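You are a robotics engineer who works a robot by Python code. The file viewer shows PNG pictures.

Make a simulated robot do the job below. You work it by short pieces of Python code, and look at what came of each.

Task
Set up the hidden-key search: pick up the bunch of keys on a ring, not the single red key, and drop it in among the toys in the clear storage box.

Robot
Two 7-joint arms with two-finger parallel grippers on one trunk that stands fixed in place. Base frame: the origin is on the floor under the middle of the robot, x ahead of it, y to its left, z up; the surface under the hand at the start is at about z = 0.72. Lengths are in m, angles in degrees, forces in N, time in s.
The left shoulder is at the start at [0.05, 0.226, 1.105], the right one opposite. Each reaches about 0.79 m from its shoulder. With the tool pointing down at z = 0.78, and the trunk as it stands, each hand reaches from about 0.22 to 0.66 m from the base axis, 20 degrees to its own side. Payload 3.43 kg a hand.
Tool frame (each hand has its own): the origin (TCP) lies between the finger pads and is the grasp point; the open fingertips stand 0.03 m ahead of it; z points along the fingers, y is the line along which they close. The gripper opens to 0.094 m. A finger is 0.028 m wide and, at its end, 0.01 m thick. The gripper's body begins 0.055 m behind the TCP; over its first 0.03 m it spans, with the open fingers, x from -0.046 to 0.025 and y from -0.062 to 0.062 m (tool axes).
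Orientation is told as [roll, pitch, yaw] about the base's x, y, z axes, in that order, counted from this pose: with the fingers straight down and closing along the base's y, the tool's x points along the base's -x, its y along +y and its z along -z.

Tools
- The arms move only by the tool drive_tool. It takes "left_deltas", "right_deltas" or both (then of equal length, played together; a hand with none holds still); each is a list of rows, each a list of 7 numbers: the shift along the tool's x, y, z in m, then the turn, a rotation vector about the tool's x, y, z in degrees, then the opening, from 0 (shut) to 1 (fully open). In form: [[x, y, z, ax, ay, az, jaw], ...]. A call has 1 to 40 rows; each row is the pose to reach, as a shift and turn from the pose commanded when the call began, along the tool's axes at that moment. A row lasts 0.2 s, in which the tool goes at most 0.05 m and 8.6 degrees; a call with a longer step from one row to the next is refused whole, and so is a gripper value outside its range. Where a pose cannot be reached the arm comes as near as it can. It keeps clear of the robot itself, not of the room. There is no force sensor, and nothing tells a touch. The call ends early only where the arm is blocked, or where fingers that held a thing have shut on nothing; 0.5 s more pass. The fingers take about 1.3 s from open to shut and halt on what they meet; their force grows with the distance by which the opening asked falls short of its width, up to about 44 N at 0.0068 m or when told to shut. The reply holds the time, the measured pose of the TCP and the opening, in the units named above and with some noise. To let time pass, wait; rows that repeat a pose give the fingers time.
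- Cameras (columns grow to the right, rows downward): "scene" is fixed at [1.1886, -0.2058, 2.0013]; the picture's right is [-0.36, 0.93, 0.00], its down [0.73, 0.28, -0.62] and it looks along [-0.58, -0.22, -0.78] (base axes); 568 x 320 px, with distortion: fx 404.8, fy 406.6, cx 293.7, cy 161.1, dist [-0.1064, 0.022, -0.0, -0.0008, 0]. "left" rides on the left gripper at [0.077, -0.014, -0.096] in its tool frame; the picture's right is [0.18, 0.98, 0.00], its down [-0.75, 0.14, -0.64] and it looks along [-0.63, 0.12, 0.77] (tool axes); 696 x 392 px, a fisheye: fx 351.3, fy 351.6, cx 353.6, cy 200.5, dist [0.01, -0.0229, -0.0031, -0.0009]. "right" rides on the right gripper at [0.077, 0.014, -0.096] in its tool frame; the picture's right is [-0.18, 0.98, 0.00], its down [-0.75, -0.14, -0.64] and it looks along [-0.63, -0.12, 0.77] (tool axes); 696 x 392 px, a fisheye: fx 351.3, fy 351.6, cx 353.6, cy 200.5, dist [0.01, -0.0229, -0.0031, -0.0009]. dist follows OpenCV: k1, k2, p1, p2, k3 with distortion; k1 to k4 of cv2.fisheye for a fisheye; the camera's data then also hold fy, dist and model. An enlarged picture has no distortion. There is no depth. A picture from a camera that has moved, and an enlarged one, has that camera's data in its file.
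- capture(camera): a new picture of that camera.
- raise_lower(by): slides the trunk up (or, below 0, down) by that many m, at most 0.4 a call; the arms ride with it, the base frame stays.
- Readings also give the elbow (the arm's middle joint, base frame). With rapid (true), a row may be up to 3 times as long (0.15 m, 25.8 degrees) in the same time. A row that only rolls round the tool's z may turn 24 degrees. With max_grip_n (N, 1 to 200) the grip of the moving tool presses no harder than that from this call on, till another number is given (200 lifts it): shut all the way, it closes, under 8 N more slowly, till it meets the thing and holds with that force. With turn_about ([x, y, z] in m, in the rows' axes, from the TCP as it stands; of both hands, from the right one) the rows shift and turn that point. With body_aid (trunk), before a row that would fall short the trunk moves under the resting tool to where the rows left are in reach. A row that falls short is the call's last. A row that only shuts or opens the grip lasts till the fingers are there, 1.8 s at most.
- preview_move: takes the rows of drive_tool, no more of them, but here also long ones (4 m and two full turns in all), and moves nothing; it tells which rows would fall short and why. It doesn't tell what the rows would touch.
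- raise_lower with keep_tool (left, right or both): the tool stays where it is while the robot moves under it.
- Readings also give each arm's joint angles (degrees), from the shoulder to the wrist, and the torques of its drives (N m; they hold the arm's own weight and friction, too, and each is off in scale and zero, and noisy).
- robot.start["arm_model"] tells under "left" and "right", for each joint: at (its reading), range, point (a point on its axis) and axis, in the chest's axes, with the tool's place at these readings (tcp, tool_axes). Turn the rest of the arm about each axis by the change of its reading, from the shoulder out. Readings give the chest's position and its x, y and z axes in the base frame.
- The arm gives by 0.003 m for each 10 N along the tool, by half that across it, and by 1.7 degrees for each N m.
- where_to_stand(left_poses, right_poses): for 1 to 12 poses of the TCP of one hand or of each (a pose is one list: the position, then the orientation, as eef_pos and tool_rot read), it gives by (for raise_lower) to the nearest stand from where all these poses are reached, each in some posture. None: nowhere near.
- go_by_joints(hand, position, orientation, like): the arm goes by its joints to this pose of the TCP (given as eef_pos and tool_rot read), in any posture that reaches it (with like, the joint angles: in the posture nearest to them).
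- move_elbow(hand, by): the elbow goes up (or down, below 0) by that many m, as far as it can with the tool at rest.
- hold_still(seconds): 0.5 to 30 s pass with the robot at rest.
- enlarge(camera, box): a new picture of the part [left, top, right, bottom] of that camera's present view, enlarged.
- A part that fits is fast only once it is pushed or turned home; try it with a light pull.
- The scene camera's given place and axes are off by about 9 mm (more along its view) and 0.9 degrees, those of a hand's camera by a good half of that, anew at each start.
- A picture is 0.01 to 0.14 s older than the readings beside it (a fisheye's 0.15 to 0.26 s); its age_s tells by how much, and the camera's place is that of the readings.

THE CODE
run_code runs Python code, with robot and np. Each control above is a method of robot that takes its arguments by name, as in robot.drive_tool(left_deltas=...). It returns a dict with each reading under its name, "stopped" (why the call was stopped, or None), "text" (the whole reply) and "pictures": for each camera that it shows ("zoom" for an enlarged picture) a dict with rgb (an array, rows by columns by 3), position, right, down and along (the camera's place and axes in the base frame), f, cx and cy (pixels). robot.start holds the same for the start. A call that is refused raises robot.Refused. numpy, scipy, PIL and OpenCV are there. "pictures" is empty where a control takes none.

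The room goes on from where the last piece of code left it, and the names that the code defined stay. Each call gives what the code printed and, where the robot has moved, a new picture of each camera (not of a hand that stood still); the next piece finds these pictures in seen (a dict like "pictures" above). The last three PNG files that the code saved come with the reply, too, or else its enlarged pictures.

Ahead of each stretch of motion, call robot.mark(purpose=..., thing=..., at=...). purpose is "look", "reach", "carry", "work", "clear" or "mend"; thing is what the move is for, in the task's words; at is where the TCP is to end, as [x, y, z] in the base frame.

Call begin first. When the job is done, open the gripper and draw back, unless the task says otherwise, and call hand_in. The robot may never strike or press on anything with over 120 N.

Request:
begin()

```text
The code runs in /workdir/runs/start0.
time: 0.0
left_eef_pos: [0.4075, -0.054, 1.139]
left_tool_rot: [0.0, 0.0, 0.1]
left_width: 0.0941
left_joint angles: [116.7, 1.8, -82.0, 72.7, -66.4, 105.4, -103.9]
left_joint torques: [13.33, 4.08, 5.88, -2.48, 0.02, -0.14, 0.11]
left_elbow: [0.3225, 0.2168, 1.2444]
right_eef_pos: [0.2573, -0.319, 1.1317]
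right_tool_rot: [0.0, -0.1, 0.0]
right_width: 0.0937
right_joint angles: [11.5, 113.9, 25.8, 124.3, -48.0, 104.3, -137.0]
right_joint torques: [3.45, 6.97, 4.07, -3.23, 0.08, 0.08, 0.11]
right_elbow: [0.0426, -0.4998, 1.2384]
trunk travel left (down, up): [-0.132, 0.135]
chest position: [0.0001, -0.0003, 1.1028]
chest axes: [[1.0, 0.0, 0.0], [0.0, 1.0, 0.0], [0.0, 0.0, 1.0]]
at 0 s; pictures: scene, right, left
```

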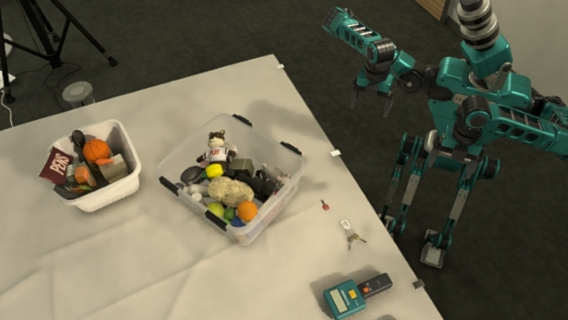

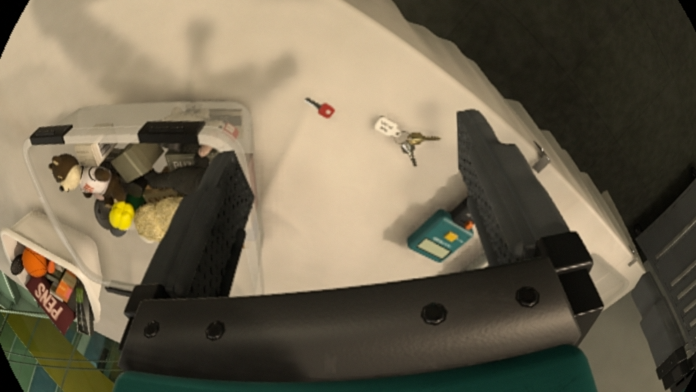

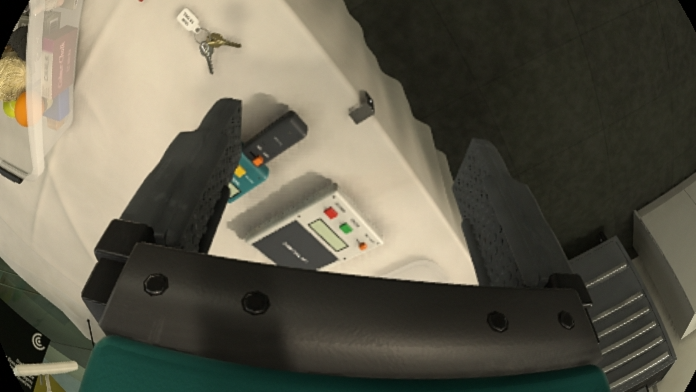

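```python
import numpy as np, cv2
from PIL import Image
S=robot.start
for k,v in S.items():
    if k not in('pictures','text'): print(k,v)
for c,p in S['pictures'].items():
    print(c,{k:(v if k!='rgb' else v.shape) for k,v in p.items()})
z1=robot.enlarge(camera='scene',box=[300,185,400,265])
z2=robot.enlarge(camera='right',box=[350,95,460,185])
z3=robot.enlarge(camera='left',box=[155,0,265,90])
for z in (z1,z2,z3):
    print(z['text'])
    print({k:(v if k!='rgb' else v.shape) for k,v in z['pictures']['zoom'].items()})
```

```text
stopped None
time 0.0
left_eef_pos [0.4075, -0.054, 1.139]
left_tool_rot [0.0, 0.0, 0.1]
left_width 0.0941
left_joint angles [116.7, 1.8, -82.0, 72.7, -66.4, 105.4, -103.9]
left_joint torques [13.33, 4.08, 5.88, -2.48, 0.02, -0.14, 0.11]
left_elbow [0.3225, 0.2168, 1.2444]
right_eef_pos [0.2573, -0.319, 1.1317]
right_tool_rot [0.0, -0.1, 0.0]
right_width 0.0937
right_joint angles [11.5, 113.9, 25.8, 124.3, -48.0, 104.3, -137.0]
right_joint torques [3.45, 6.97, 4.07, -3.23, 0.08, 0.08, 0.11]
right_elbow [0.0426, -0.4998, 1.2384]
trunk travel left (down, up) [-0.132, 0.135]
chest position [0.0001, -0.0003, 1.1028]
chest axes [[1.0, 0.0, 0.0], [0.0, 1.0, 0.0], [0.0, 0.0, 1.0]]
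arm_model {'left': {'at': [116.65, 1.79, -82.01, 72.67, -66.37, 105.35, -103.9], 'range': [[-66.0, 170.0], [-23.0, 147.0], [-147.0, 147.0], [2.0, 144.0], [-164.0, 164.0], [-115.0, 115.0], [-172.0, 172.0]], 'point': [[0.05, 0.1612, 0.0], [0.05, 0.2256, 0.0], [0.1314, 0.2285, 0.0409], [0.3207, 0.2153, 0.139], [0.3599, 0.1338, 0.1717], [0.4065, -0.0533, 0.2247], [0.4065, -0.0533, 0.1697]], 'axis': [[0.0, -1.0, 0.0], [-0.4486, 0.0, 0.8937], [-0.8933, -0.0312, -0.4484], [0.4481, -0.1388, -0.8831], [-0.233, 0.9356, -0.2653], [0.9703, 0.2418, 0.0004], [-0.0005, 0.0005, 1.0]], 'slides': [False, False, False, False, False, False, False], 'tcp': [0.4066, -0.0534, 0.0347], 'tool_axes': [[-1.0, -0.0016, -0.0005], [-0.0016, 1.0, -0.0005], [0.0005, -0.0005, -1.0]]}, 'right': {'at': [11.49, 113.89, 25.85, 124.27, -47.96, 104.32, -137.0], 'range': [[-66.0, 170.0], [-23.0, 147.0], [-147.0, 147.0], [2.0, 144.0], [-164.0, 164.0], [-115.0, 115.0], [-172.0, 172.0]], 'point': [[0.05, -0.1612, 0.0], [0.05, -0.2256, 0.0], [0.0426, -0.309, 0.0362], [0.0415, -0.4999, 0.1319], [0.1159, -0.4508, 0.1682], [0.2576, -0.3187, 0.2177], [0.2576, -0.3187, 0.1627]], 'axis': [[0.0, -1.0, 0.0], [-0.98, 0.0, -0.1992], [-0.0807, -0.9143, 0.3968], [-0.5911, 0.3644, 0.7195], [0.7086, 0.6608, 0.2475], [-0.682, 0.7314, -0.0001], [0.0001, 0.0, -1.0]], 'slides': [False, False, False, False, False, False, False], 'tcp': [0.2576, -0.3187, 0.0277], 'tool_axes': [[-1.0, 0.0, -0.0001], [0.0, 1.0, 0.0], [0.0001, 0.0, -1.0]]}}
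scene {'position': array([ 1.1886, -0.2058,  2.0013]), 'right': array([-0.3596,  0.9331,  0.    ]), 'down': array([ 0.729 ,  0.2809, -0.6242]), 'along': array([-0.5824, -0.2245, -0.7813]), 'f': 404.8, 'cx': 293.7, 'cy': 161.1, 'fy': 406.6, 'dist': array([-0.1064,  0.022 , -0.    , -0.0008,  0.    ]), 'model': 'radial', 'age_s': 0.049, 'rgb': (320, 568, 3)}
right {'position': array([ 0.1821, -0.3034,  1.2287]), 'right': array([ 1.840e-01,  9.829e-01, -5.000e-04]), 'down': array([ 0.7535, -0.1408,  0.6422]), 'along': array([ 0.6312, -0.1186, -0.7665]), 'f': 351.3, 'cx': 353.6, 'cy': 200.5, 'fy': 351.6, 'dist': array([ 0.01  , -0.0229, -0.0031, -0.0009]), 'model': 'fisheye', 'age_s': 0.236, 'rgb': (392, 696, 3)}
left {'position': array([ 0.3309, -0.0684,  1.2361]), 'right': array([-0.1858,  0.9826, -0.0023]), 'down': array([0.7531, 0.1439, 0.6419]), 'along': array([ 0.6311,  0.1175, -0.7667]), 'f': 351.3, 'cx': 353.6, 'cy': 200.5, 'fy': 351.6, 'dist': array([ 0.01  , -0.0229, -0.0031, -0.0009]), 'model': 'fisheye', 'age_s': 0.164, 'rgb': (392, 696, 3)}
3.93 times; it has an f, cx and cy of its own
{'position': array([ 1.1886, -0.2058,  2.0013]), 'right': array([-0.3596,  0.9331,  0.    ]), 'down': array([ 0.729 ,  0.2809, -0.6242]), 'along': array([-0.5824, -0.2245, -0.7813]), 'f': 1590.7, 'cx': 59.4, 'cy': -93.6, 'age_s': 0.049, 'rgb': (319, 568, 3)}
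5.95 times; it has an f, cx and cy of its own
{'position': array([ 0.1821, -0.3034,  1.2287]), 'right': array([ 1.840e-01,  9.829e-01, -5.000e-04]), 'down': array([ 0.7535, -0.1408,  0.6422]), 'along': array([ 0.6312, -0.1186, -0.7665]), 'f': 2091.0, 'cx': 22.3, 'cy': 728.1, 'age_s': 0.236, 'rgb': (696, 696, 3)}
4.24 times; it has an f, cx and cy of its own
{'position': array([ 0.3309, -0.0684,  1.2361]), 'right': array([-0.1858,  0.9826, -0.0023]), 'down': array([0.7531, 0.1439, 0.6419]), 'along': array([ 0.6311,  0.1175, -0.7667]), 'f': 1487.9, 'cx': 1092.1, 'cy': 1145.6, 'age_s': 0.164, 'rgb': (696, 696, 3)}
at 0 s; pictures: 002_zoom.png, 003_zoom.png, 004_zoom.png
```

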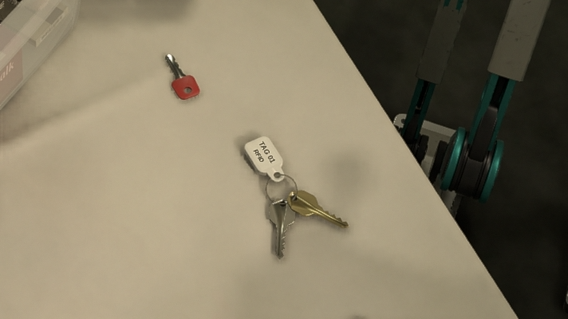

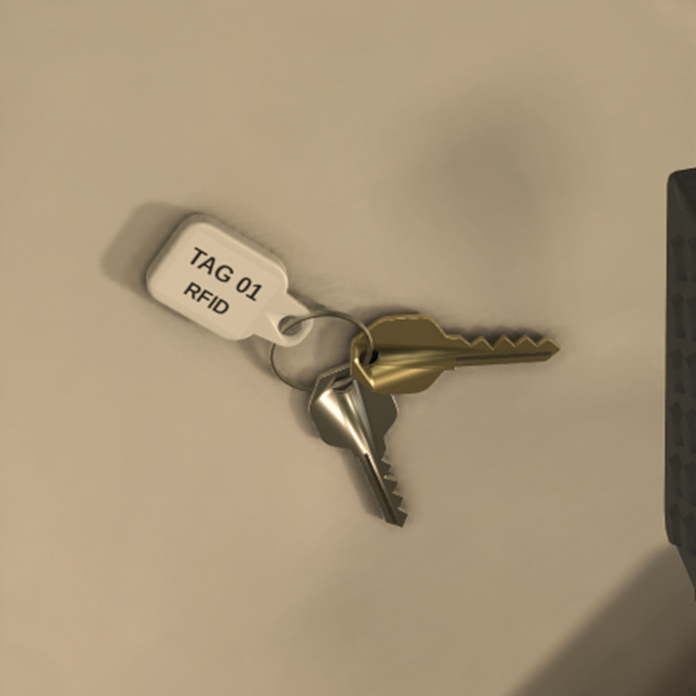

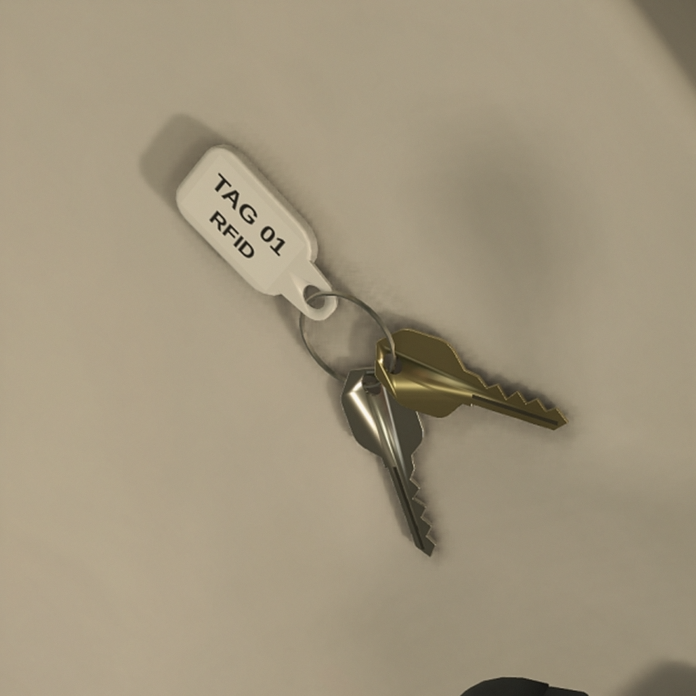

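```python
def ray(p,u,v):
    f=p['f']; fy=p.get('fy',f)
    K=np.array([[f,0,p['cx']],[0,fy,p['cy']],[0,0,1.]])
    pt=np.array([[[u,v]]],float)
    m=p.get('model')
    if m=='fisheye': x,y=cv2.fisheye.undistortPoints(pt,K,np.array(p['dist'],float))[0,0]
    elif m=='radial': x,y=cv2.undistortPoints(pt,K,np.array(p['dist'],float))[0,0]
    else: x,y=(u-p['cx'])/f,(v-p['cy'])/fy
    d=x*np.array(p['right'])+y*np.array(p['down'])+np.array(p['along'])
    return np.array(p['position']),d/np.linalg.norm(d)
def onz(p,u,v,z):
    o,d=ray(p,u,v); return o+d*(z-o[2])/d[2]
def tri(rs):
    A=np.zeros((3,3));b=np.zeros(3)
    for o,d in rs:
        M=np.eye(3)-np.outer(d,d);A+=M;b+=M@o
    X=np.linalg.solve(A,b)
    return X,[float(np.linalg.norm(np.cross(X-o,d))) for o,d in rs]
np.set_printoptions(precision=4,suppress=True)
Zs,Zr,Zl=[z['pictures']['zoom'] for z in (z1,z2,z3)]
pts={'gold':[(347.5,225),(559,347),(567,422)],'silver':[(280,257),(403,526),(430,556)],'hole':[(277,175),(292,326),(314,297)],'T':[(262,146),(197,256),(221,184)],'1':[(272,161),(257,293),(280,248)]}
for n,q in pts.items():
    rs=[ray(p,*uv) for p,uv in zip((Zs,Zr,Zl),q)]
    print(n,tri(rs),tri(rs[1:]))
    print('   ',[onz(p,*uv,0.722) for p,uv in zip((Zs,Zr,Zl),q)])
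z4=robot.enlarge(camera='scene',box=[145,100,315,255])
z5=robot.enlarge(camera='right',box=[10,80,280,320])
z6=robot.enlarge(camera='left',box=[0,0,130,200])
```

```text
gold (array([ 0.4863, -0.209 ,  0.7305]), [0.004350008431439996, 0.004628034608495623, 0.00045229522591658705]) (array([ 0.4894, -0.2116,  0.724 ]), [0.001736870191079051, 0.001736870191079124])
    [array([ 0.4807, -0.2047,  0.722 ]), array([ 0.4924, -0.212 ,  0.722 ]), array([ 0.4885, -0.2111,  0.722 ])]
silver (array([ 0.537 , -0.2552,  0.7309]), [0.0035846614113303663, 0.0037861817341421538, 0.0003595105410587247]) (array([ 0.5401, -0.2579,  0.7255]), [0.0013485026413010835, 0.0013485026413011694])
    [array([ 0.532, -0.252,  0.722]), array([ 0.544 , -0.2582,  0.722 ]), array([ 0.5402, -0.2583,  0.722 ])]
hole (array([ 0.4634, -0.28  ,  0.7363]), [0.003703965524485232, 0.003976310694064629, 0.0005571291074945549]) (array([ 0.4656, -0.2829,  0.7313]), [0.0015941293838317265, 0.0015941293838316335])
    [array([ 0.455 , -0.2771,  0.722 ]), array([ 0.4725, -0.2833,  0.722 ]), array([ 0.4666, -0.2858,  0.722 ])]
T (array([ 0.4389, -0.3018,  0.7357]), [0.004362746552465741, 0.004243951988986368, 0.0006874219418234596]) (array([ 0.4406, -0.3051,  0.7312]), [0.0016095219058157397, 0.0016095219058156025])
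    [array([ 0.431 , -0.2984,  0.722 ]), array([ 0.4469, -0.306 ,  0.722 ]), array([ 0.4412, -0.3083,  0.722 ])]
1 (array([ 0.4518, -0.288 ,  0.7369]), [0.003511314970701885, 0.004021598999672267, 0.0006193605694195673]) (array([ 0.4541, -0.291 ,  0.7312]), [0.0016057104650591977, 0.0016057104650590477])
    [array([ 0.4427, -0.2854,  0.722 ]), array([ 0.4608, -0.2916,  0.722 ]), array([ 0.455 , -0.2939,  0.722 ])]
at 0 s; pictures: 005_zoom.png, 006_zoom.png, 007_zoom.png
```

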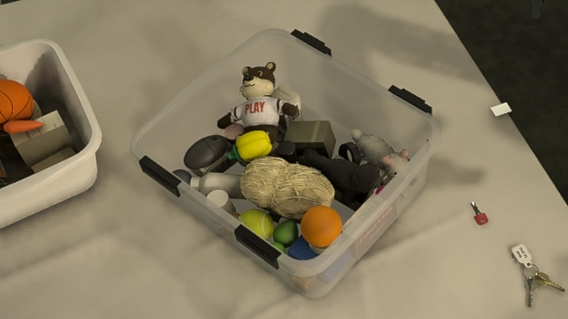

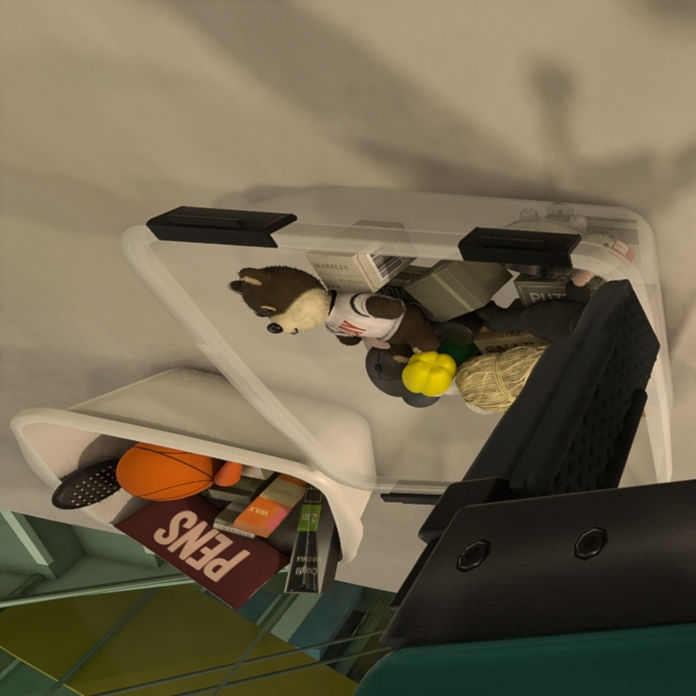

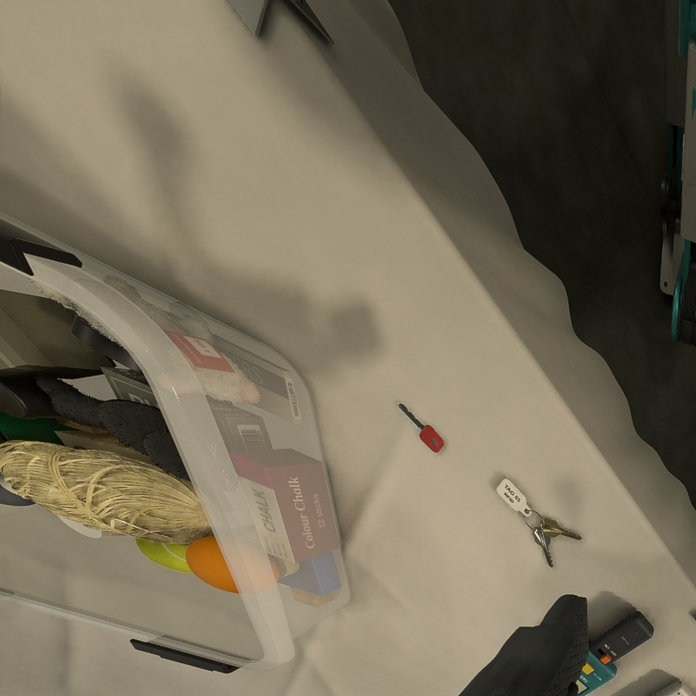

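```python
Bs,Br,Bl=[z['pictures']['zoom'] for z in (z4,z5,z6)]
for n,q in {'latchA':[(Bs,311,42),(Br,220,225)],'latchB':[(Bs,410,98),(Br,520,245)],'nose':[(Bs,248,77),(Br,273,327)],'pepper':[(Bs,253,145),(Br,429,373)],'orange':[(Bs,321,226),(Bl,232,565)],'latchD':[(Bs,257,246),(Bl,183,657)],'twine':[(Bs,287,187),(Bl,100,492)]}.items():
    print(n,tri([ray(*a) for a in q]))
for z in (0.88,0.90):
  print(z,[onz(Bs,*uv,z) for uv in [(272,28),(441,125),(312,277),(131,143)]])
# tag outline
print('tag',[onz(Zl,*uv,0.731) for uv in [(222,145),(178,195),(262,293),(317,243)]])
print('tag',[onz(Zr,*uv,0.731) for uv in [(192,216),(148,282),(232,341),(289,272)]])
print(onz(S['pictures']['scene'],325,205,0.722))
print([onz(S['pictures']['scene'],*uv,0.745) for uv in [(324,291),(350,280),(386,273),(392,285)]])
print([onz(S['pictures']['scene'],*uv,0.72) for uv in [(273,54),(440,315)]])
```

```text
latchA (array([ 0.2542, -0.7732,  0.8941]), [0.007029006656905681, 0.00702900665690575])
latchB (array([ 0.3126, -0.5517,  0.8954]), [0.004079081660942472, 0.004079081660942609])
nose (array([ 0.3571, -0.8545,  0.8712]), [0.006705987573265818, 0.006705987573265754])
pepper (array([ 0.4668, -0.7925,  0.8319]), [0.004811196345389891, 0.004811196345390039])
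orange (array([ 0.5694, -0.6136,  0.8232]), [0.0016470178372505599, 0.0016470178372504413])
latchD (array([ 0.6731, -0.6674,  0.8907]), [0.00141292557902078, 0.0014129255790208454])
twine (array([ 0.5115, -0.7083,  0.8147]), [0.0015386473894894786, 0.0015386473894894496])
0.88 [array([ 0.228 , -0.8735,  0.88  ]), array([ 0.3359, -0.4875,  0.88  ]), array([ 0.685 , -0.5694,  0.88  ]), array([ 0.5645, -0.9706,  0.88  ])]
0.9 [array([ 0.2451, -0.8616,  0.9   ]), array([ 0.3512, -0.4825,  0.9   ]), array([ 0.694 , -0.5629,  0.9   ]), array([ 0.5756, -0.9569,  0.9   ])]
tag [array([ 0.4293, -0.3021,  0.731 ]), array([ 0.4444, -0.3168,  0.731 ]), array([ 0.466 , -0.2971,  0.731 ]), array([ 0.4494, -0.2791,  0.731 ])]
tag [array([ 0.4308, -0.3057,  0.731 ]), array([ 0.4473, -0.3196,  0.731 ]), array([ 0.4689, -0.3   ,  0.731 ]), array([ 0.4513, -0.2828,  0.731 ])]
[ 0.3877 -0.3894  0.722 ]
[array([ 0.7106, -0.2863,  0.745 ]), array([ 0.6457, -0.2189,  0.745 ]), array([ 0.581 , -0.1141,  0.745 ]), array([ 0.6146, -0.0859,  0.745 ])]
[array([-0.3877, -0.9282,  0.72  ]), array([0.6484, 0.0853, 0.72  ])]
at 0 s; pictures: none, as the robot has not moved
```

```python
from scipy.spatial.transform import Rotation as Ro, Slerp
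R0=np.diag([-1.,1,-1])
def Rm(rpy): return Ro.from_euler('xyz',rpy,degrees=True).as_matrix()@R0
cmd={'p':np.array([0.2575,-0.3189,1.131]),'R':Rm([0,0,0]),'j':1.0}
def row(p,R,j):
    return [*map(float,cmd['R'].T@(np.array(p)-cmd['p'])),*map(float,Ro.from_matrix(cmd['R'].T@R).as_rotvec(degrees=True)),float(j)]
def ease(n):
    t=np.arange(1,n+1)/n; return 0.5-0.5*np.cos(np.pi*t)
def line(p,rpy,j,n):
    p=np.array(p,float);R=Rm(rpy); sl=Slerp([0,1],Ro.from_matrix([cmd['R'],R]))
    return [(cmd['p']+(p-cmd['p'])*s,sl(min(s,1)).as_matrix(),cmd['j']+(j-cmd['j'])*s) for s in ease(n)]
def go(path,**kw):
    r=robot.drive_tool(right_deltas=[row(*a) for a in path],**kw)
    cmd['p'],cmd['R'],cmd['j']=np.array(path[-1][0]),path[-1][1],path[-1][2]
    print('stopped',r['stopped'])
    for k in r:
        if k.startswith('right') or k in('time','chest position'): print(k,r[k])
    return r
for yaw in (46,-134):
    rows=[row([0.448,-0.30,0.82],Rm([0,0,yaw]),0.55),row([0.448,-0.30,0.75],Rm([0,0,yaw]),0.55),row([0.448,-0.32,1.03],Rm([0,0,yaw]),0.2),row([0.44,-0.66,1.03],Rm([0,0,yaw-30]),0.2),row([0.44,-0.67,0.93],Rm([0,0,yaw-30]),0.2)]
    print(robot.preview_move(right_deltas=rows)['text'])
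```

```text
right hand would fall short: row 1, 2, 3, 4, 5 (row 1: joint 1, 7 at its end (1 is at the shoulder); short by 0.066 m and 9.0 degrees; another posture of the arm reaches the last pose; with body_aid the robot looks for a place from which the rows are in reach)
right hand would fall short: row 2 (row 2: joint 1, 2 at its end (1 is at the shoulder); short by 0.011 m and 0.0 degrees; another posture of the arm reaches the last pose; with body_aid the robot looks for a place from which the rows are in reach)
at 0 s; pictures: scene
```

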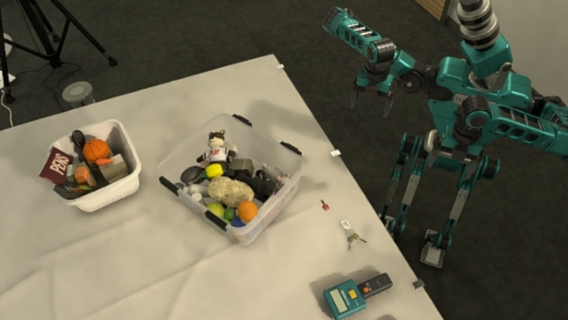

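```python
from scipy.optimize import least_squares
M=S['arm_model']['right']; chest=np.array(S['chest position'])
def fk(q,ch=None):
    ch=chest if ch is None else ch
    R=np.eye(3);t=np.zeros(3);P=[]
    for i in range(7):
        a=np.array(M['axis'][i]);p=np.array(M['point'][i])
        P.append(R@p+t+ch)
        Ri=Ro.from_rotvec(a/np.linalg.norm(a)*np.radians(q[i]-M['at'][i])).as_matrix()
        t=t+R@(p-Ri@p);R=R@Ri
    return R@np.array(M['tcp'])+t+ch,R@np.array(M['tool_axes']).T,P
lo,hi=np.array(M['range']).T
def ik(p,R,q0,w=1e-4,ch=None):
    def f(q):
        a,b,_=fk(q,ch)
        return np.r_[a-p,0.2*Ro.from_matrix(R.T@b).as_rotvec(),w*np.radians(q-q0)]
    s=least_squares(f,np.clip(q0,lo+1,hi-1),bounds=(lo,hi))
    return s.x,np.linalg.norm(s.fun[:6])
rng=np.random.default_rng(0)
for yaw in (46,-134):
    sol=[]
    for i in range(40):
        q,e=ik(np.array([0.448,-0.30,0.751]),Rm([0,0,yaw]),rng.uniform(lo,hi))
        if e<1e-3: sol.append((fk(q)[2][3],q))
    sol.sort(key=lambda a:a[0][1])
    print(yaw)
    for e,q in sol: print(e,q.round(0))
    print(robot.where_to_stand(right_poses=[[0.448,-0.30,0.751,0,0,yaw],[0.44,-0.66,1.03,0,0,yaw-30],[0.44,-0.66,0.93,0,0,yaw-30]])['text'])
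```

```text
46
[ 0.224  -0.4666  1.0356] [ 69.  56. -92.  94.  76. -72.  -5.]
[ 0.2343 -0.4645  1.06  ] [  78.   55. -105.   94.   81.  -67.   -4.]
[ 0.1842 -0.4301  0.9211] [ 32.  44. -38.  94.  53. -96. -17.]
[ 0.1834 -0.4279  0.9181] [ 32.  44. -37.  94.  52. -97. -17.]
[ 0.1755 -0.3969  0.8842] [  26.   36.  -24.   94.   43. -104.  -24.]
[ 0.1753 -0.3957  0.8832] [  26.   35.  -23.   94. -138.  104.  156.]
[ 0.1719 -0.3661  0.8615] [  23.   28.  -15.   94.   33. -109.  -30.]
[ 0.1716 -0.3593  0.8575] [  22.   27.  -13.   94. -148.  110.  148.]
[ 0.1716 -0.3585  0.8571] [  22.   27.  -13.   94. -149.  110.  148.]
[ 0.1719 -0.3179  0.8393] [  21.   18.   -4.   94.   20. -114.  -41.]
[ 0.1727 -0.3054  0.8357] [  21.   15.   -1.   94. -164.  115.  136.]
[ 0.1728 -0.3051  0.8356] [  21.   15.   -1.   94. -164.  115.  136.]
[ 0.3369 -0.146   1.1665] [ 106.  -17.  147.   94. -109.  -39. -106.]
[ 0.3369 -0.146   1.1665] [106. -17. 147.  94.  71.  39.  74.]
[ 0.3368 -0.145   1.1658] [106. -17. 147.  94.  72.  39.  74.]
[ 0.3363 -0.1406  1.1624] [105. -18. 145.  94.  73.  40.  73.]
[ 0.3345 -0.1296  1.1531] [103. -21. 142.  94.  77.  43.  72.]
[ 0.3339 -0.1261  1.1499] [ 103.  -22.  141.   94. -102.  -44. -108.]
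[ 0.2233 -0.1209  0.8754] [ 34. -23.  41.  94. 141. 106.  93.]
[ 0.3325 -0.1194  1.1433] [ 101.  -23.  139.   94. -100.  -46. -109.]
[ 0.2241 -0.1193  0.8768] [ 35. -23.  41.  94. 140. 106.  93.]
by: None
-134
[ 0.2309 -0.4656  1.0521] [  75.   56. -100.   94. -101.   69.   -5.]
[ 0.2135 -0.4651  1.0091] [  59.   55.  -78.   94. -108.   78.   -7.]
[ 0.2332 -0.4649  1.0575] [  78.   55. -103.   94. -100.   67.   -4.]
[ 0.2089 -0.4631  0.9968] [ 54.  55. -71.  94.  69. -80. 172.]
[ 0.2089 -0.4631  0.9968] [ 54.  55. -71.  94.  69. -80. 172.]
[ 0.2063 -0.4615  0.9897] [  52.   54.  -68.   94. -112.   82.   -9.]
[ 0.2422 -0.4608  1.0778] [  85.   54. -114.   94.  -96.   63.   -4.]
[ 0.2546 -0.4515  1.1038] [  94.   51. -126.   94.  -90.   56.   -3.]
[ 0.2587 -0.4475  1.1122] [  96.   50. -130.   94.  -88.   54.   -3.]
[ 0.1895 -0.4417  0.9394] [  37.   48.  -45.   94. -122.   92.  -14.]
[ 0.2791 -0.421   1.1501] [ 106.   42. -147.   94.  -78.   44.   -5.]
[ 0.2791 -0.421   1.1501] [ 106.   42. -147.   94.  -78.   44.   -5.]
[ 0.2791 -0.421   1.1501] [ 106.   42. -147.   94.  -78.   44.   -5.]
[ 0.1732 -0.2998  0.8343] [  21.   14.    0.   94.   14. -115.  135.]
[ 0.1931 -0.1961  0.8356] [ 25.  -7.  21.  94. 164. 115. -69.]
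[ 0.1931 -0.196   0.8356] [ 25.  -7.  21.  94. 164. 115. -69.]
[ 0.1936 -0.1942  0.8361] [ 25.  -7.  21.  94. 163. 115. -70.]
[ 0.2082 -0.1528  0.8531] [  29.  -16.   31.   94.  -29. -111.  100.]
[ 0.3369 -0.1461  1.1665] [ 106.  -17.  147.   94. -109.  -39.   74.]
[ 0.3369 -0.146   1.1665] [ 106.  -17.  147.   94.   71.   39. -106.]
[ 0.3361 -0.1393  1.1613] [ 105.  -19.  145.   94.   73.   40. -107.]
[ 0.3349 -0.1319  1.1551] [ 104.  -20.  143.   94.   76.   42. -108.]
[ 0.2232 -0.1209  0.8754] [  34.  -23.   41.   94.  -39. -106.   93.]
[ 0.3326 -0.12    1.1439] [ 101.  -23.  139.   94. -100.  -46.   71.]
[ 0.3325 -0.1197  1.1436] [ 101.  -23.  139.   94. -100.  -46.   71.]
[ 0.2241 -0.1193  0.8768] [ 35. -23.  42.  94. 140. 106. -87.]
[ 0.2241 -0.1193  0.8768] [  35.  -23.   42.   94.  -40. -106.   93.]
[ 0.2241 -0.1193  0.8768] [  35.  -23.   42.   94.  -40. -106.   93.]
by: None
at 0 s; pictures: scene
```

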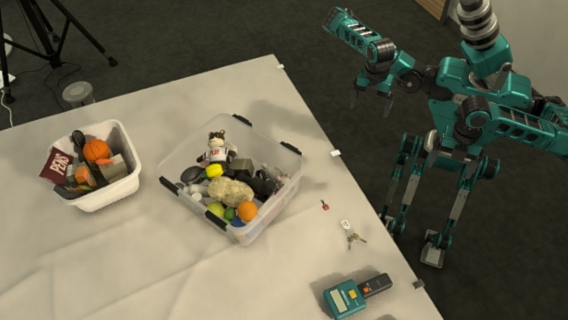

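```python
q0=np.array(S['right_joint angles'])
for yaw,like in ((-134,[59,55,-78,94,-108,78,-7]),(-134,[40,55,-50,100,-108,90,-14]),(46,[32,44,-38,94,-127,96,163]),(46,[60,56,-80,94,76,-72,-5])):
    q1,e=ik(np.array([0.448,-0.30,0.83]),Rm([0,0,yaw]),np.array(like,float))
    print(yaw,q1.round(1),e)
    for s in np.linspace(0,1,9):
        p,R,P=fk(q0+(q1-q0)*s)
        print('  ',p,Ro.from_matrix(R@R0).as_euler('xyz',degrees=True).round(0),P[3])
print(robot.where_to_stand(right_poses=[[0.448,-0.30,0.751,0,0,-134]])['text'])
```

```text
-134 [  66.2   58.7  -74.2  100.5 -102.8   87.5   -5.6] 1.175732868972448e-08
   [ 0.2577 -0.3191  1.1303] [-0. -0. -0.] [ 0.0416 -0.5002  1.2347]
   [ 0.2825 -0.3495  1.1054] [  6.   0. -23.] [ 0.0392 -0.5151  1.1973]
   [ 0.3071 -0.372   1.0708] [  9.   4. -44.] [ 0.0454 -0.525   1.1597]
   [ 0.3323 -0.383   1.0292] [  9.  10. -63.] [ 0.0598 -0.5295  1.124 ]
   [ 0.3577 -0.3814  0.984 ] [  5.  14. -81.] [ 0.0817 -0.5286  1.0924]
   [ 0.3826 -0.3684  0.9388] [ -0.  14. -98.] [ 0.1097 -0.5223  1.0668]
   [ 0.4059 -0.3473  0.8967] [  -4.   10. -112.] [ 0.142  -0.5111  1.0486]
   [ 0.4275 -0.3228  0.8599] [  -4.    5. -124.] [ 0.1767 -0.4953  1.0386]
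   [ 0.448 -0.3    0.83 ] [   0.    0. -134.] [ 0.2117 -0.4755  1.0372]
-134 [  48.6   53.4  -49.9  100.5 -112.2   98.4   -9. ] 1.7264827105154237e-08
   [ 0.2577 -0.3191  1.1303] [-0. -0. -0.] [ 0.0416 -0.5002  1.2347]
   [ 0.2834 -0.3511  1.1069] [  5.  -1. -22.] [ 0.0432 -0.5159  1.1953]
   [ 0.3081 -0.3762  1.074 ] [  8.   2. -43.] [ 0.0513 -0.5258  1.1553]
   [ 0.3326 -0.3911  1.0335] [  8.   6. -62.] [ 0.0657 -0.5297  1.1163]
   [ 0.3571 -0.394   0.9887] [  5.  10. -79.] [ 0.0858 -0.5274  1.0798]
   [ 0.3813 -0.3845  0.943 ] [  1.  10. -96.] [ 0.1109 -0.5191  1.0474]
   [ 0.4048 -0.364   0.8997] [  -2.    8. -110.] [ 0.1398 -0.5049  1.0201]
   [ 0.4271 -0.3349  0.8614] [  -3.    4. -123.] [ 0.1711 -0.4853  0.9989]
   [ 0.448 -0.3    0.83 ] [  -0.    0. -134.] [ 0.2035 -0.4608  0.9844]
46 [  38.7   46.4  -34.2  100.5 -121.   107.1  166.5] 1.571829403253722e-08
   [ 0.2577 -0.3191  1.1303] [-0. -0. -0.] [ 0.0416 -0.5002  1.2347]
   [ 0.2843 -0.3531  1.1077] [  4.   0. -43.] [ 0.046  -0.5171  1.1917]
   [ 0.3095 -0.3804  1.0752] [  5.   6. -86.] [ 0.0559 -0.527   1.1477]
   [ 0.3341 -0.3975  1.0349] [  -1.    9. -128.] [ 0.071  -0.5297  1.1042]
   [ 0.3584 -0.4023  0.9897] [  -7.    6. -168.] [ 0.0908 -0.525   1.0628]
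   [ 0.3824 -0.394   0.9434] [ -8.  -1. 153.] [ 0.1146 -0.5131  1.0249]
   [ 0.4056 -0.373   0.8994] [ -4.  -5. 116.] [ 0.1415 -0.4943  0.9917]
   [ 0.4276 -0.341   0.8608] [ 1. -4. 80.] [ 0.1701 -0.469   0.9642]
   [ 0.448 -0.3    0.83 ] [ 0. -0. 46.] [ 0.1992 -0.4381  0.9432]
46 [ 68.9  59.  -77.8 100.5  78.4 -86.   -5.3] 1.563710036271497e-08
   [ 0.2577 -0.3191  1.1303] [-0. -0. -0.] [ 0.0416 -0.5002  1.2347]
   [ 0.2926 -0.2553  1.1422] [ 36.   8. -20.] [ 0.0386 -0.5151  1.1973]
   [ 0.3465 -0.2322  1.1963] [ 67.  36. -31.] [ 0.0446 -0.525   1.1597]
   [ 0.4197 -0.2653  1.2381] [115.  72.  -8.] [ 0.0592 -0.5295  1.1243]
   [ 0.5001 -0.3255  1.2187] [-121.   58.   97.] [ 0.0815 -0.5286  1.0933]
   [ 0.5624 -0.366   1.129 ] [-92.  19. 103.] [ 0.11   -0.5225  1.0687]
   [ 0.5778 -0.3624  1.0023] [-65. -12.  91.] [ 0.1429 -0.5114  1.0518]
   [ 0.5337 -0.3291  0.8893] [-28. -20.  65.] [ 0.1779 -0.4958  1.0436]
   [ 0.448 -0.3    0.83 ] [ 0. -0. 46.] [ 0.2131 -0.4764  1.0444]
by: 0.0
at 0 s; pictures: scene
```

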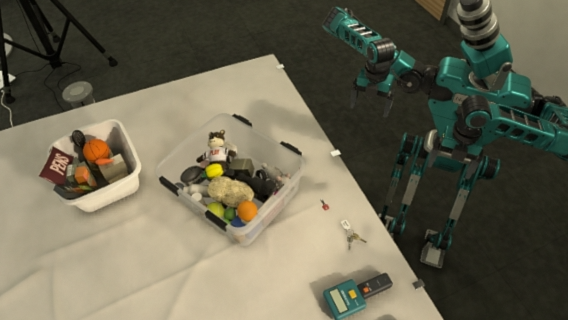

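```python
robot.mark(purpose='reach',thing='bunch of keys on a ring',at=[0.448,-0.30,0.752])
r=robot.go_by_joints(hand='right',position=[0.448,-0.30,0.82],orientation=[0,0,-134],like=[66,58,-75,100,-103,86,-6])
print(r['text'])
cmd['p']=np.array([0.448,-0.30,0.82]);cmd['R']=Rm([0,0,-134])
c1=robot.capture(camera='right')['pictures']['right']
print({k:(v if k!='rgb' else v.shape) for k,v in c1.items()})
```

```text
time: 3.4
left_eef_pos: [0.4074, -0.054, 1.139]
left_tool_rot: [0.0, 0.0, 0.1]
left_width: 0.0941
left_joint angles: [116.7, 1.8, -82.0, 72.7, -66.4, 105.4, -103.9]
left_joint torques: [13.25, 4.24, 5.84, -2.37, 0.02, -0.15, 0.1]
left_elbow: [0.3225, 0.2168, 1.2444]
right_eef_pos: [0.4488, -0.2997, 0.8193]
right_tool_rot: [-0.1, -0.1, -134.2]
right_width: 0.0937
right_joint angles: [64.8, 58.2, -74.4, 99.7, -103.8, 86.3, -5.7]
right_joint torques: [10.77, 2.11, 6.44, 1.38, 0.15, 0.14, 0.07]
right_elbow: [0.2122, -0.4742, 1.0327]
trunk travel left (down, up): [-0.132, 0.135]
chest position: [0.0001, -0.0003, 1.1028]
chest axes: [[1.0, 0.0, 0.0], [0.0, 1.0, 0.0], [0.0, 0.0, 1.0]]
{'position': array([ 0.5129, -0.2535,  0.9164]), 'right': array([ 0.5754, -0.8179,  0.    ]), 'down': array([-0.626 , -0.4405,  0.6436]), 'along': array([-0.5263, -0.3702, -0.7654]), 'f': 351.3, 'cx': 353.6, 'cy': 200.5, 'fy': 351.6, 'dist': array([ 0.01  , -0.0229, -0.0031, -0.0009]), 'model': 'fisheye', 'age_s': 0.222, 'rgb': (392, 696, 3)}
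at 3 s; pictures: scene, right
```

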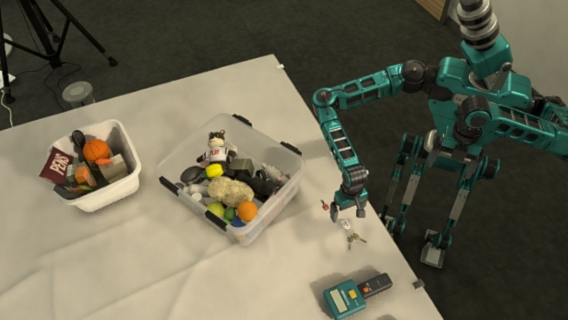

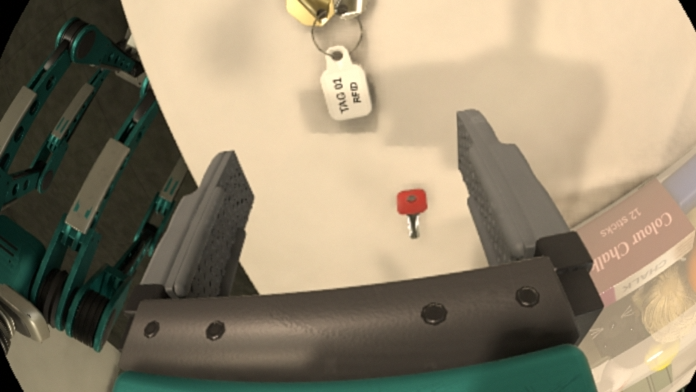

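```python
Za=robot.enlarge(camera='right',box=[270,0,410,140])['pictures']['zoom']
Zb=robot.enlarge(camera='right',box=[190,60,520,260])['pictures']['zoom']
Zc=robot.enlarge(camera='scene',box=[305,185,395,255])['pictures']['zoom']
for z in (Za,Zb,Zc): print({k:(v if k!='rgb' else v.shape) for k,v in z.items()})
```

```text
{'position': array([ 0.5129, -0.2535,  0.9164]), 'right': array([ 0.5754, -0.8179,  0.    ]), 'down': array([-0.626 , -0.4405,  0.6436]), 'along': array([-0.5263, -0.3702, -0.7654]), 'f': 1445.1, 'cx': 413.7, 'cy': 947.0, 'age_s': 0.222, 'rgb': (696, 696, 3)}
{'position': array([ 0.5129, -0.2535,  0.9164]), 'right': array([ 0.5754, -0.8179,  0.    ]), 'down': array([-0.626 , -0.4405,  0.6436]), 'along': array([-0.5263, -0.3702, -0.7654]), 'f': 644.8, 'cx': 344.4, 'cy': 436.5, 'age_s': 0.222, 'rgb': (696, 696, 3)}
{'position': array([ 1.1886, -0.2058,  2.0013]), 'right': array([-0.3596,  0.9331,  0.    ]), 'down': array([ 0.729 ,  0.2809, -0.6242]), 'along': array([-0.5824, -0.2245, -0.7813]), 'f': 1822.8, 'cx': 27.4, 'cy': -107.2, 'age_s': 0.034, 'rgb': (319, 568, 3)}
at 3 s; pictures: 019_zoom.png, 020_zoom.png, 021_zoom.png
```

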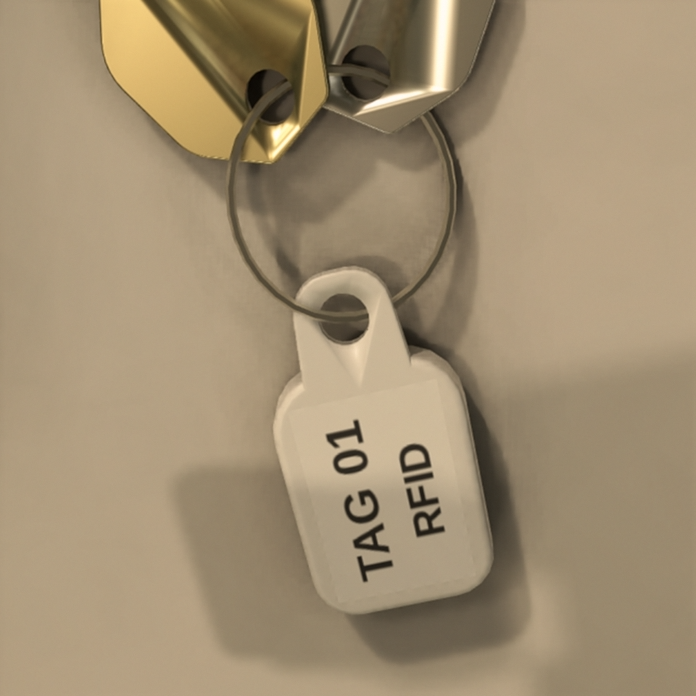

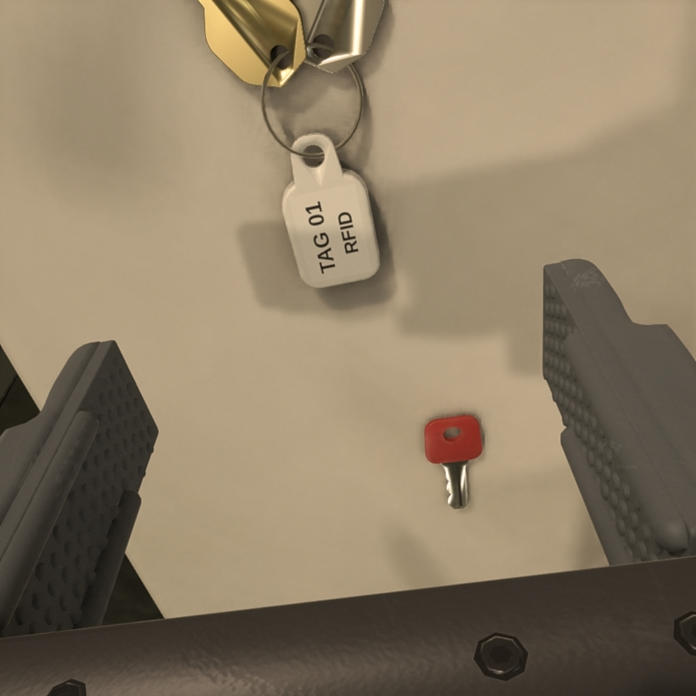

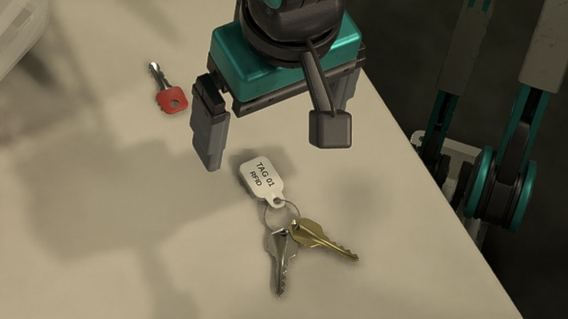

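```python
Sr=S['pictures']['right']
obs={'gold':[('s',Zs,347.5,225),('r',Zr,559,347),('l',Zl,567,422)],
'silver':[('s',Zs,280,257),('r',Zr,403,526),('l',Zl,430,556)],
'hole':[('s',Zs,277,175),('r',Zr,292,326),('l',Zl,314,297),('r',Za,345,318)],
'T':[('s',Zs,262,146),('r',Zr,197,256),('l',Zl,221,184),('r',Za,373,564)],
'1':[('s',Zs,272,161),('r',Zr,257,293),('l',Zl,280,248),('r',Za,343,431)],
'D':[('r',Zr,221,306),('l',Zl,247,251),('r',Za,415,457)],
'rtip':[('s',Zs,168,54),('r',Sr,305,97),('l',Bl,399,404),('r',Zb,459,508)],
'rhole':[('s',Zs,187,90),('r',Sr,327,111),('l',Bl,434,441),('r',Zb,452,434)]}
names=list(obs)
def proj(p,X,e=np.zeros(6)):
    Rc=np.array([p['right'],p['down'],p['along']])
    c=Ro.from_rotvec(e[3:]).apply(Rc@(X-p['position'])-e[:3]); return c[:2]/c[2]
def nrm(p,u,v):
    o,d=ray(p,u,v);c=np.array([p['right'],p['down'],p['along']])@d;return c[:2]/c[2]
tp=np.array(r['right_eef_pos']);tR=Rm(r['right_tool_rot'])
fing=[((114,341),1,-1),((158,431),-1,-1),((544,265),1,1),((543,374),-1,1)]
for uv,sx,sy in fing:
    o,d=ray(Zb,*uv);o=tR.T@(o-tp);d=tR.T@d
    print('finger',o+d*(sy*0.047-o[1])/d[1],o+d*(0.03-o[2])/d[2])
def res(x):
    E={'s':x[:6],'r':x[6:12],'l':x[12:18]};out=[]
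    for k,(a,b) in {'s':(.009,.9),'r':(.003,.35),'l':(.003,.35)}.items():
        out+=list(E[k][:3]/a)+list(np.degrees(E[k][3:])/b)
    for i,n in enumerate(names):
        X=x[18+3*i:21+3*i]
        for k,p,u,v in obs[n]:
            out+=list((proj(p,X,E[k])-nrm(p,u,v))/np.hypot(1.2/p['f'],0.0015))
    return np.array(out)
x0=np.r_[np.zeros(18),np.concatenate([tri([ray(p,u,v) for k,p,u,v in obs[n]])[0] for n in names])]
s=least_squares(res,x0,x_scale=0.01);print(s.cost);print(s.x[:18].reshape(3,6))
C=np.linalg.inv(s.jac.T@s.jac)
for i,n in enumerate(names): print(n,s.x[18+3*i:21+3*i],np.sqrt(np.diag(C))[18+3*i:21+3*i],tri([ray(p,u,v) for k,p,u,v in obs[n] if k!='s'])[0])
print([onz(Za,*uv,0.731) for uv in [(275,425),(312,585),(492,555),(462,390)]])
```

```text
finger [ 0.0163 -0.047   0.0194] [ 0.0108 -0.0525  0.03  ]
finger [-0.0087 -0.047   0.0195] [-0.0164 -0.0524  0.03  ]
finger [0.0049 0.047  0.0424] [0.0114 0.044  0.03  ]
finger [-0.0258  0.047   0.0422] [-0.0168  0.0441  0.03  ]
3.700081857177043
[[-0.0004  0.0002  0.0015  0.0051  0.0039  0.0065]
 [ 0.0024 -0.0011 -0.0017 -0.004  -0.0028  0.0005]
 [ 0.0016  0.0003  0.0009  0.0012 -0.0027 -0.003 ]]
gold [ 0.4888 -0.2072  0.7219] [0.0015 0.0012 0.0051] [ 0.4894 -0.2116  0.724 ]
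silver [ 0.5399 -0.2537  0.7229] [0.0016 0.0013 0.005 ] [ 0.5401 -0.2579  0.7255]
hole [ 0.4657 -0.2795  0.7272] [0.0011 0.001  0.0045] [ 0.4642 -0.2808  0.7341]
T [ 0.4405 -0.3011  0.7271] [0.0011 0.001  0.0043] [ 0.4395 -0.3026  0.7333]
1 [ 0.4539 -0.2871  0.7278] [0.0011 0.001  0.0044] [ 0.4527 -0.2886  0.7342]
D [ 0.4565 -0.2969  0.7275] [0.0011 0.001  0.0044] [ 0.4551 -0.2983  0.7335]
rtip [ 0.3781 -0.4133  0.7209] [0.0014 0.0015 0.004 ] [ 0.3771 -0.4141  0.7249]
rhole [ 0.4076 -0.3838  0.7201] [0.0013 0.0015 0.0042] [ 0.4068 -0.3851  0.7248]
[array([ 0.4469, -0.2781,  0.731 ]), array([ 0.4309, -0.294 ,  0.731 ]), array([ 0.4487, -0.3117,  0.731 ]), array([ 0.4643, -0.2952,  0.731 ])]
at 3 s; pictures: none, as the robot has not moved
```

```python
def res2(x):
    out=list(res(x[:-3]));w,g,dz=x[-3:]
    for uv,sx,sy in fing:
        X=tp+tR@np.array([sx*(0.014+w),sy*(0.04685+g),0.03+dz])
        out+=list((proj(Zb,X,x[6:12])-nrm(Zb,*uv))/0.004)
    return np.r_[out,w/0.001,g/0.001,dz/0.001]
s2=least_squares(res2,np.r_[s.x,0,0,0],x_scale=0.01);print(s2.cost,s2.x[-3:]);print(s2.x[:18].reshape(3,6))
C=np.linalg.inv(s2.jac.T@s2.jac)
for i,n in enumerate(names): print(n,s2.x[18+3*i:21+3*i],np.sqrt(np.diag(C))[18+3*i:21+3*i])
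E={'s':s2.x[:6],'r':s2.x[6:12],'l':s2.x[12:18]}
def fix(p,k):
    e=E[k];Rc=np.array([p['right'],p['down'],p['along']]);q=dict(p)
    q['position']=p['position']+Rc.T@e[:3];q['right'],q['down'],q['along']=Ro.from_rotvec(e[3:]).as_matrix()@Rc
    return q
cs=np.array([onz(fix(Za,'r'),*uv,0.7275) for uv in [(275,425),(312,585),(492,555),(462,390)]]);print(cs,cs.mean(0))
print([np.degrees(np.arctan2(*(a-b)[1::-1])) for a,b in((cs[0],cs[1]),(cs[3],cs[2]))],np.linalg.norm(cs[0]-cs[3]))
print(onz(fix(Za,'r'),410,604,0.7275),onz(fix(Za,'r'),355,355,0.7275))
Zd=robot.enlarge(camera='left',box=[130,0,265,90])['pictures']['zoom']
```

```text
4.830138318557579 [-0.0003  0.0008 -0.0002]
[[-0.0006  0.0005  0.0012  0.0054  0.0041  0.0048]
 [ 0.0035 -0.0022 -0.0006 -0.0035  0.      0.0002]
 [ 0.0014  0.      0.0013  0.0013 -0.0028 -0.0036]]
gold [ 0.4893 -0.2076  0.7197] [0.0012 0.0008 0.0038]
silver [ 0.5405 -0.2542  0.7207] [0.0013 0.001  0.0038]
hole [ 0.4661 -0.28    0.7253] [0.0008 0.0005 0.0031]
T [ 0.4408 -0.3016  0.7253] [0.0009 0.0006 0.0028]
1 [ 0.4542 -0.2876  0.7259] [0.0009 0.0005 0.003 ]
D [ 0.4568 -0.2975  0.7256] [0.0008 0.0006 0.003 ]
rtip [ 0.3781 -0.4138  0.7191] [0.0013 0.0014 0.0029]
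rhole [ 0.4077 -0.3843  0.7183] [0.0012 0.0013 0.0029]
[[ 0.4503 -0.2797  0.7275]
 [ 0.4342 -0.2957  0.7275]
 [ 0.4522 -0.3137  0.7275]
 [ 0.4679 -0.297   0.7275]] [ 0.4512 -0.2965  0.7275]
[np.float64(44.759874608747474), np.float64(46.77231293934335)] 0.024653425005236772
[ 0.4397 -0.3086  0.7275] [ 0.4637 -0.2833  0.7275]
at 3 s; pictures: 022_zoom.png
```

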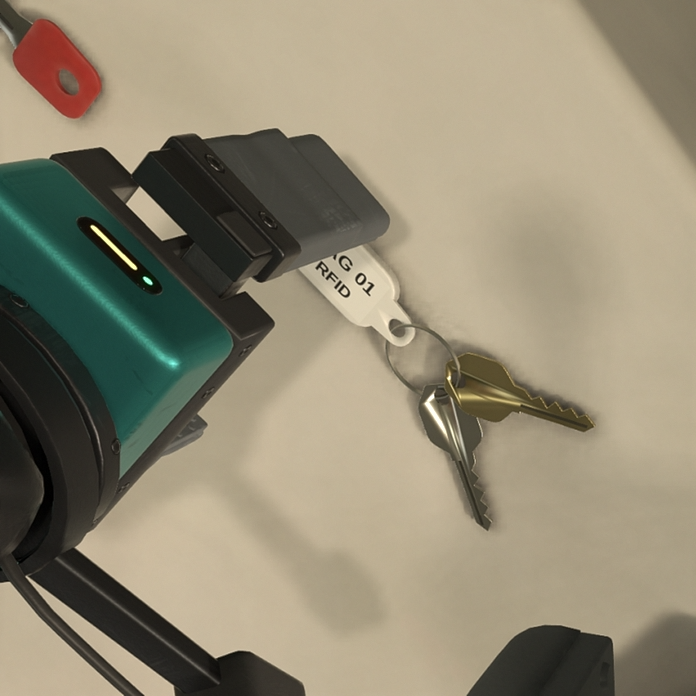

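```python
robot.mark(purpose='reach',thing='bunch of keys on a ring',at=[0.451,-0.296,0.751])
path=line([0.4510,-0.2961,0.7525],[0,0,-134],0.5,6)
print(robot.preview_move(right_deltas=[row(*a) for a in path])['text'])
r2=go(path)
Ze=robot.enlarge(camera='right',box=[270,90,440,240])['pictures']['zoom']
Zf=robot.enlarge(camera='left',box=[140,0,250,80])['pictures']['zoom']
Zg=robot.enlarge(camera='scene',box=[305,190,395,255])['pictures']['zoom']
```

```text
every row is in reach
stopped None
time 4.9
right_eef_pos [0.4492, -0.2973, 0.7522]
right_tool_rot [-0.1, 0.1, -133.9]
right_width 0.0476
right_joint angles [58.5, 54.7, -77.1, 93.7, -108.7, 78.2, -7.2]
right_joint torques [10.79, 3.03, 5.88, 1.89, -0.01, 0.0, 0.14]
right_elbow [0.2136, -0.4621, 1.0105]
right joints allow a turn about the tool's z of [180.0, -160.0]
chest position [0.0001, -0.0003, 1.1028]
at 5 s; pictures: scene, right, 025_zoom.png, 026_zoom.png, 027_zoom.png
```

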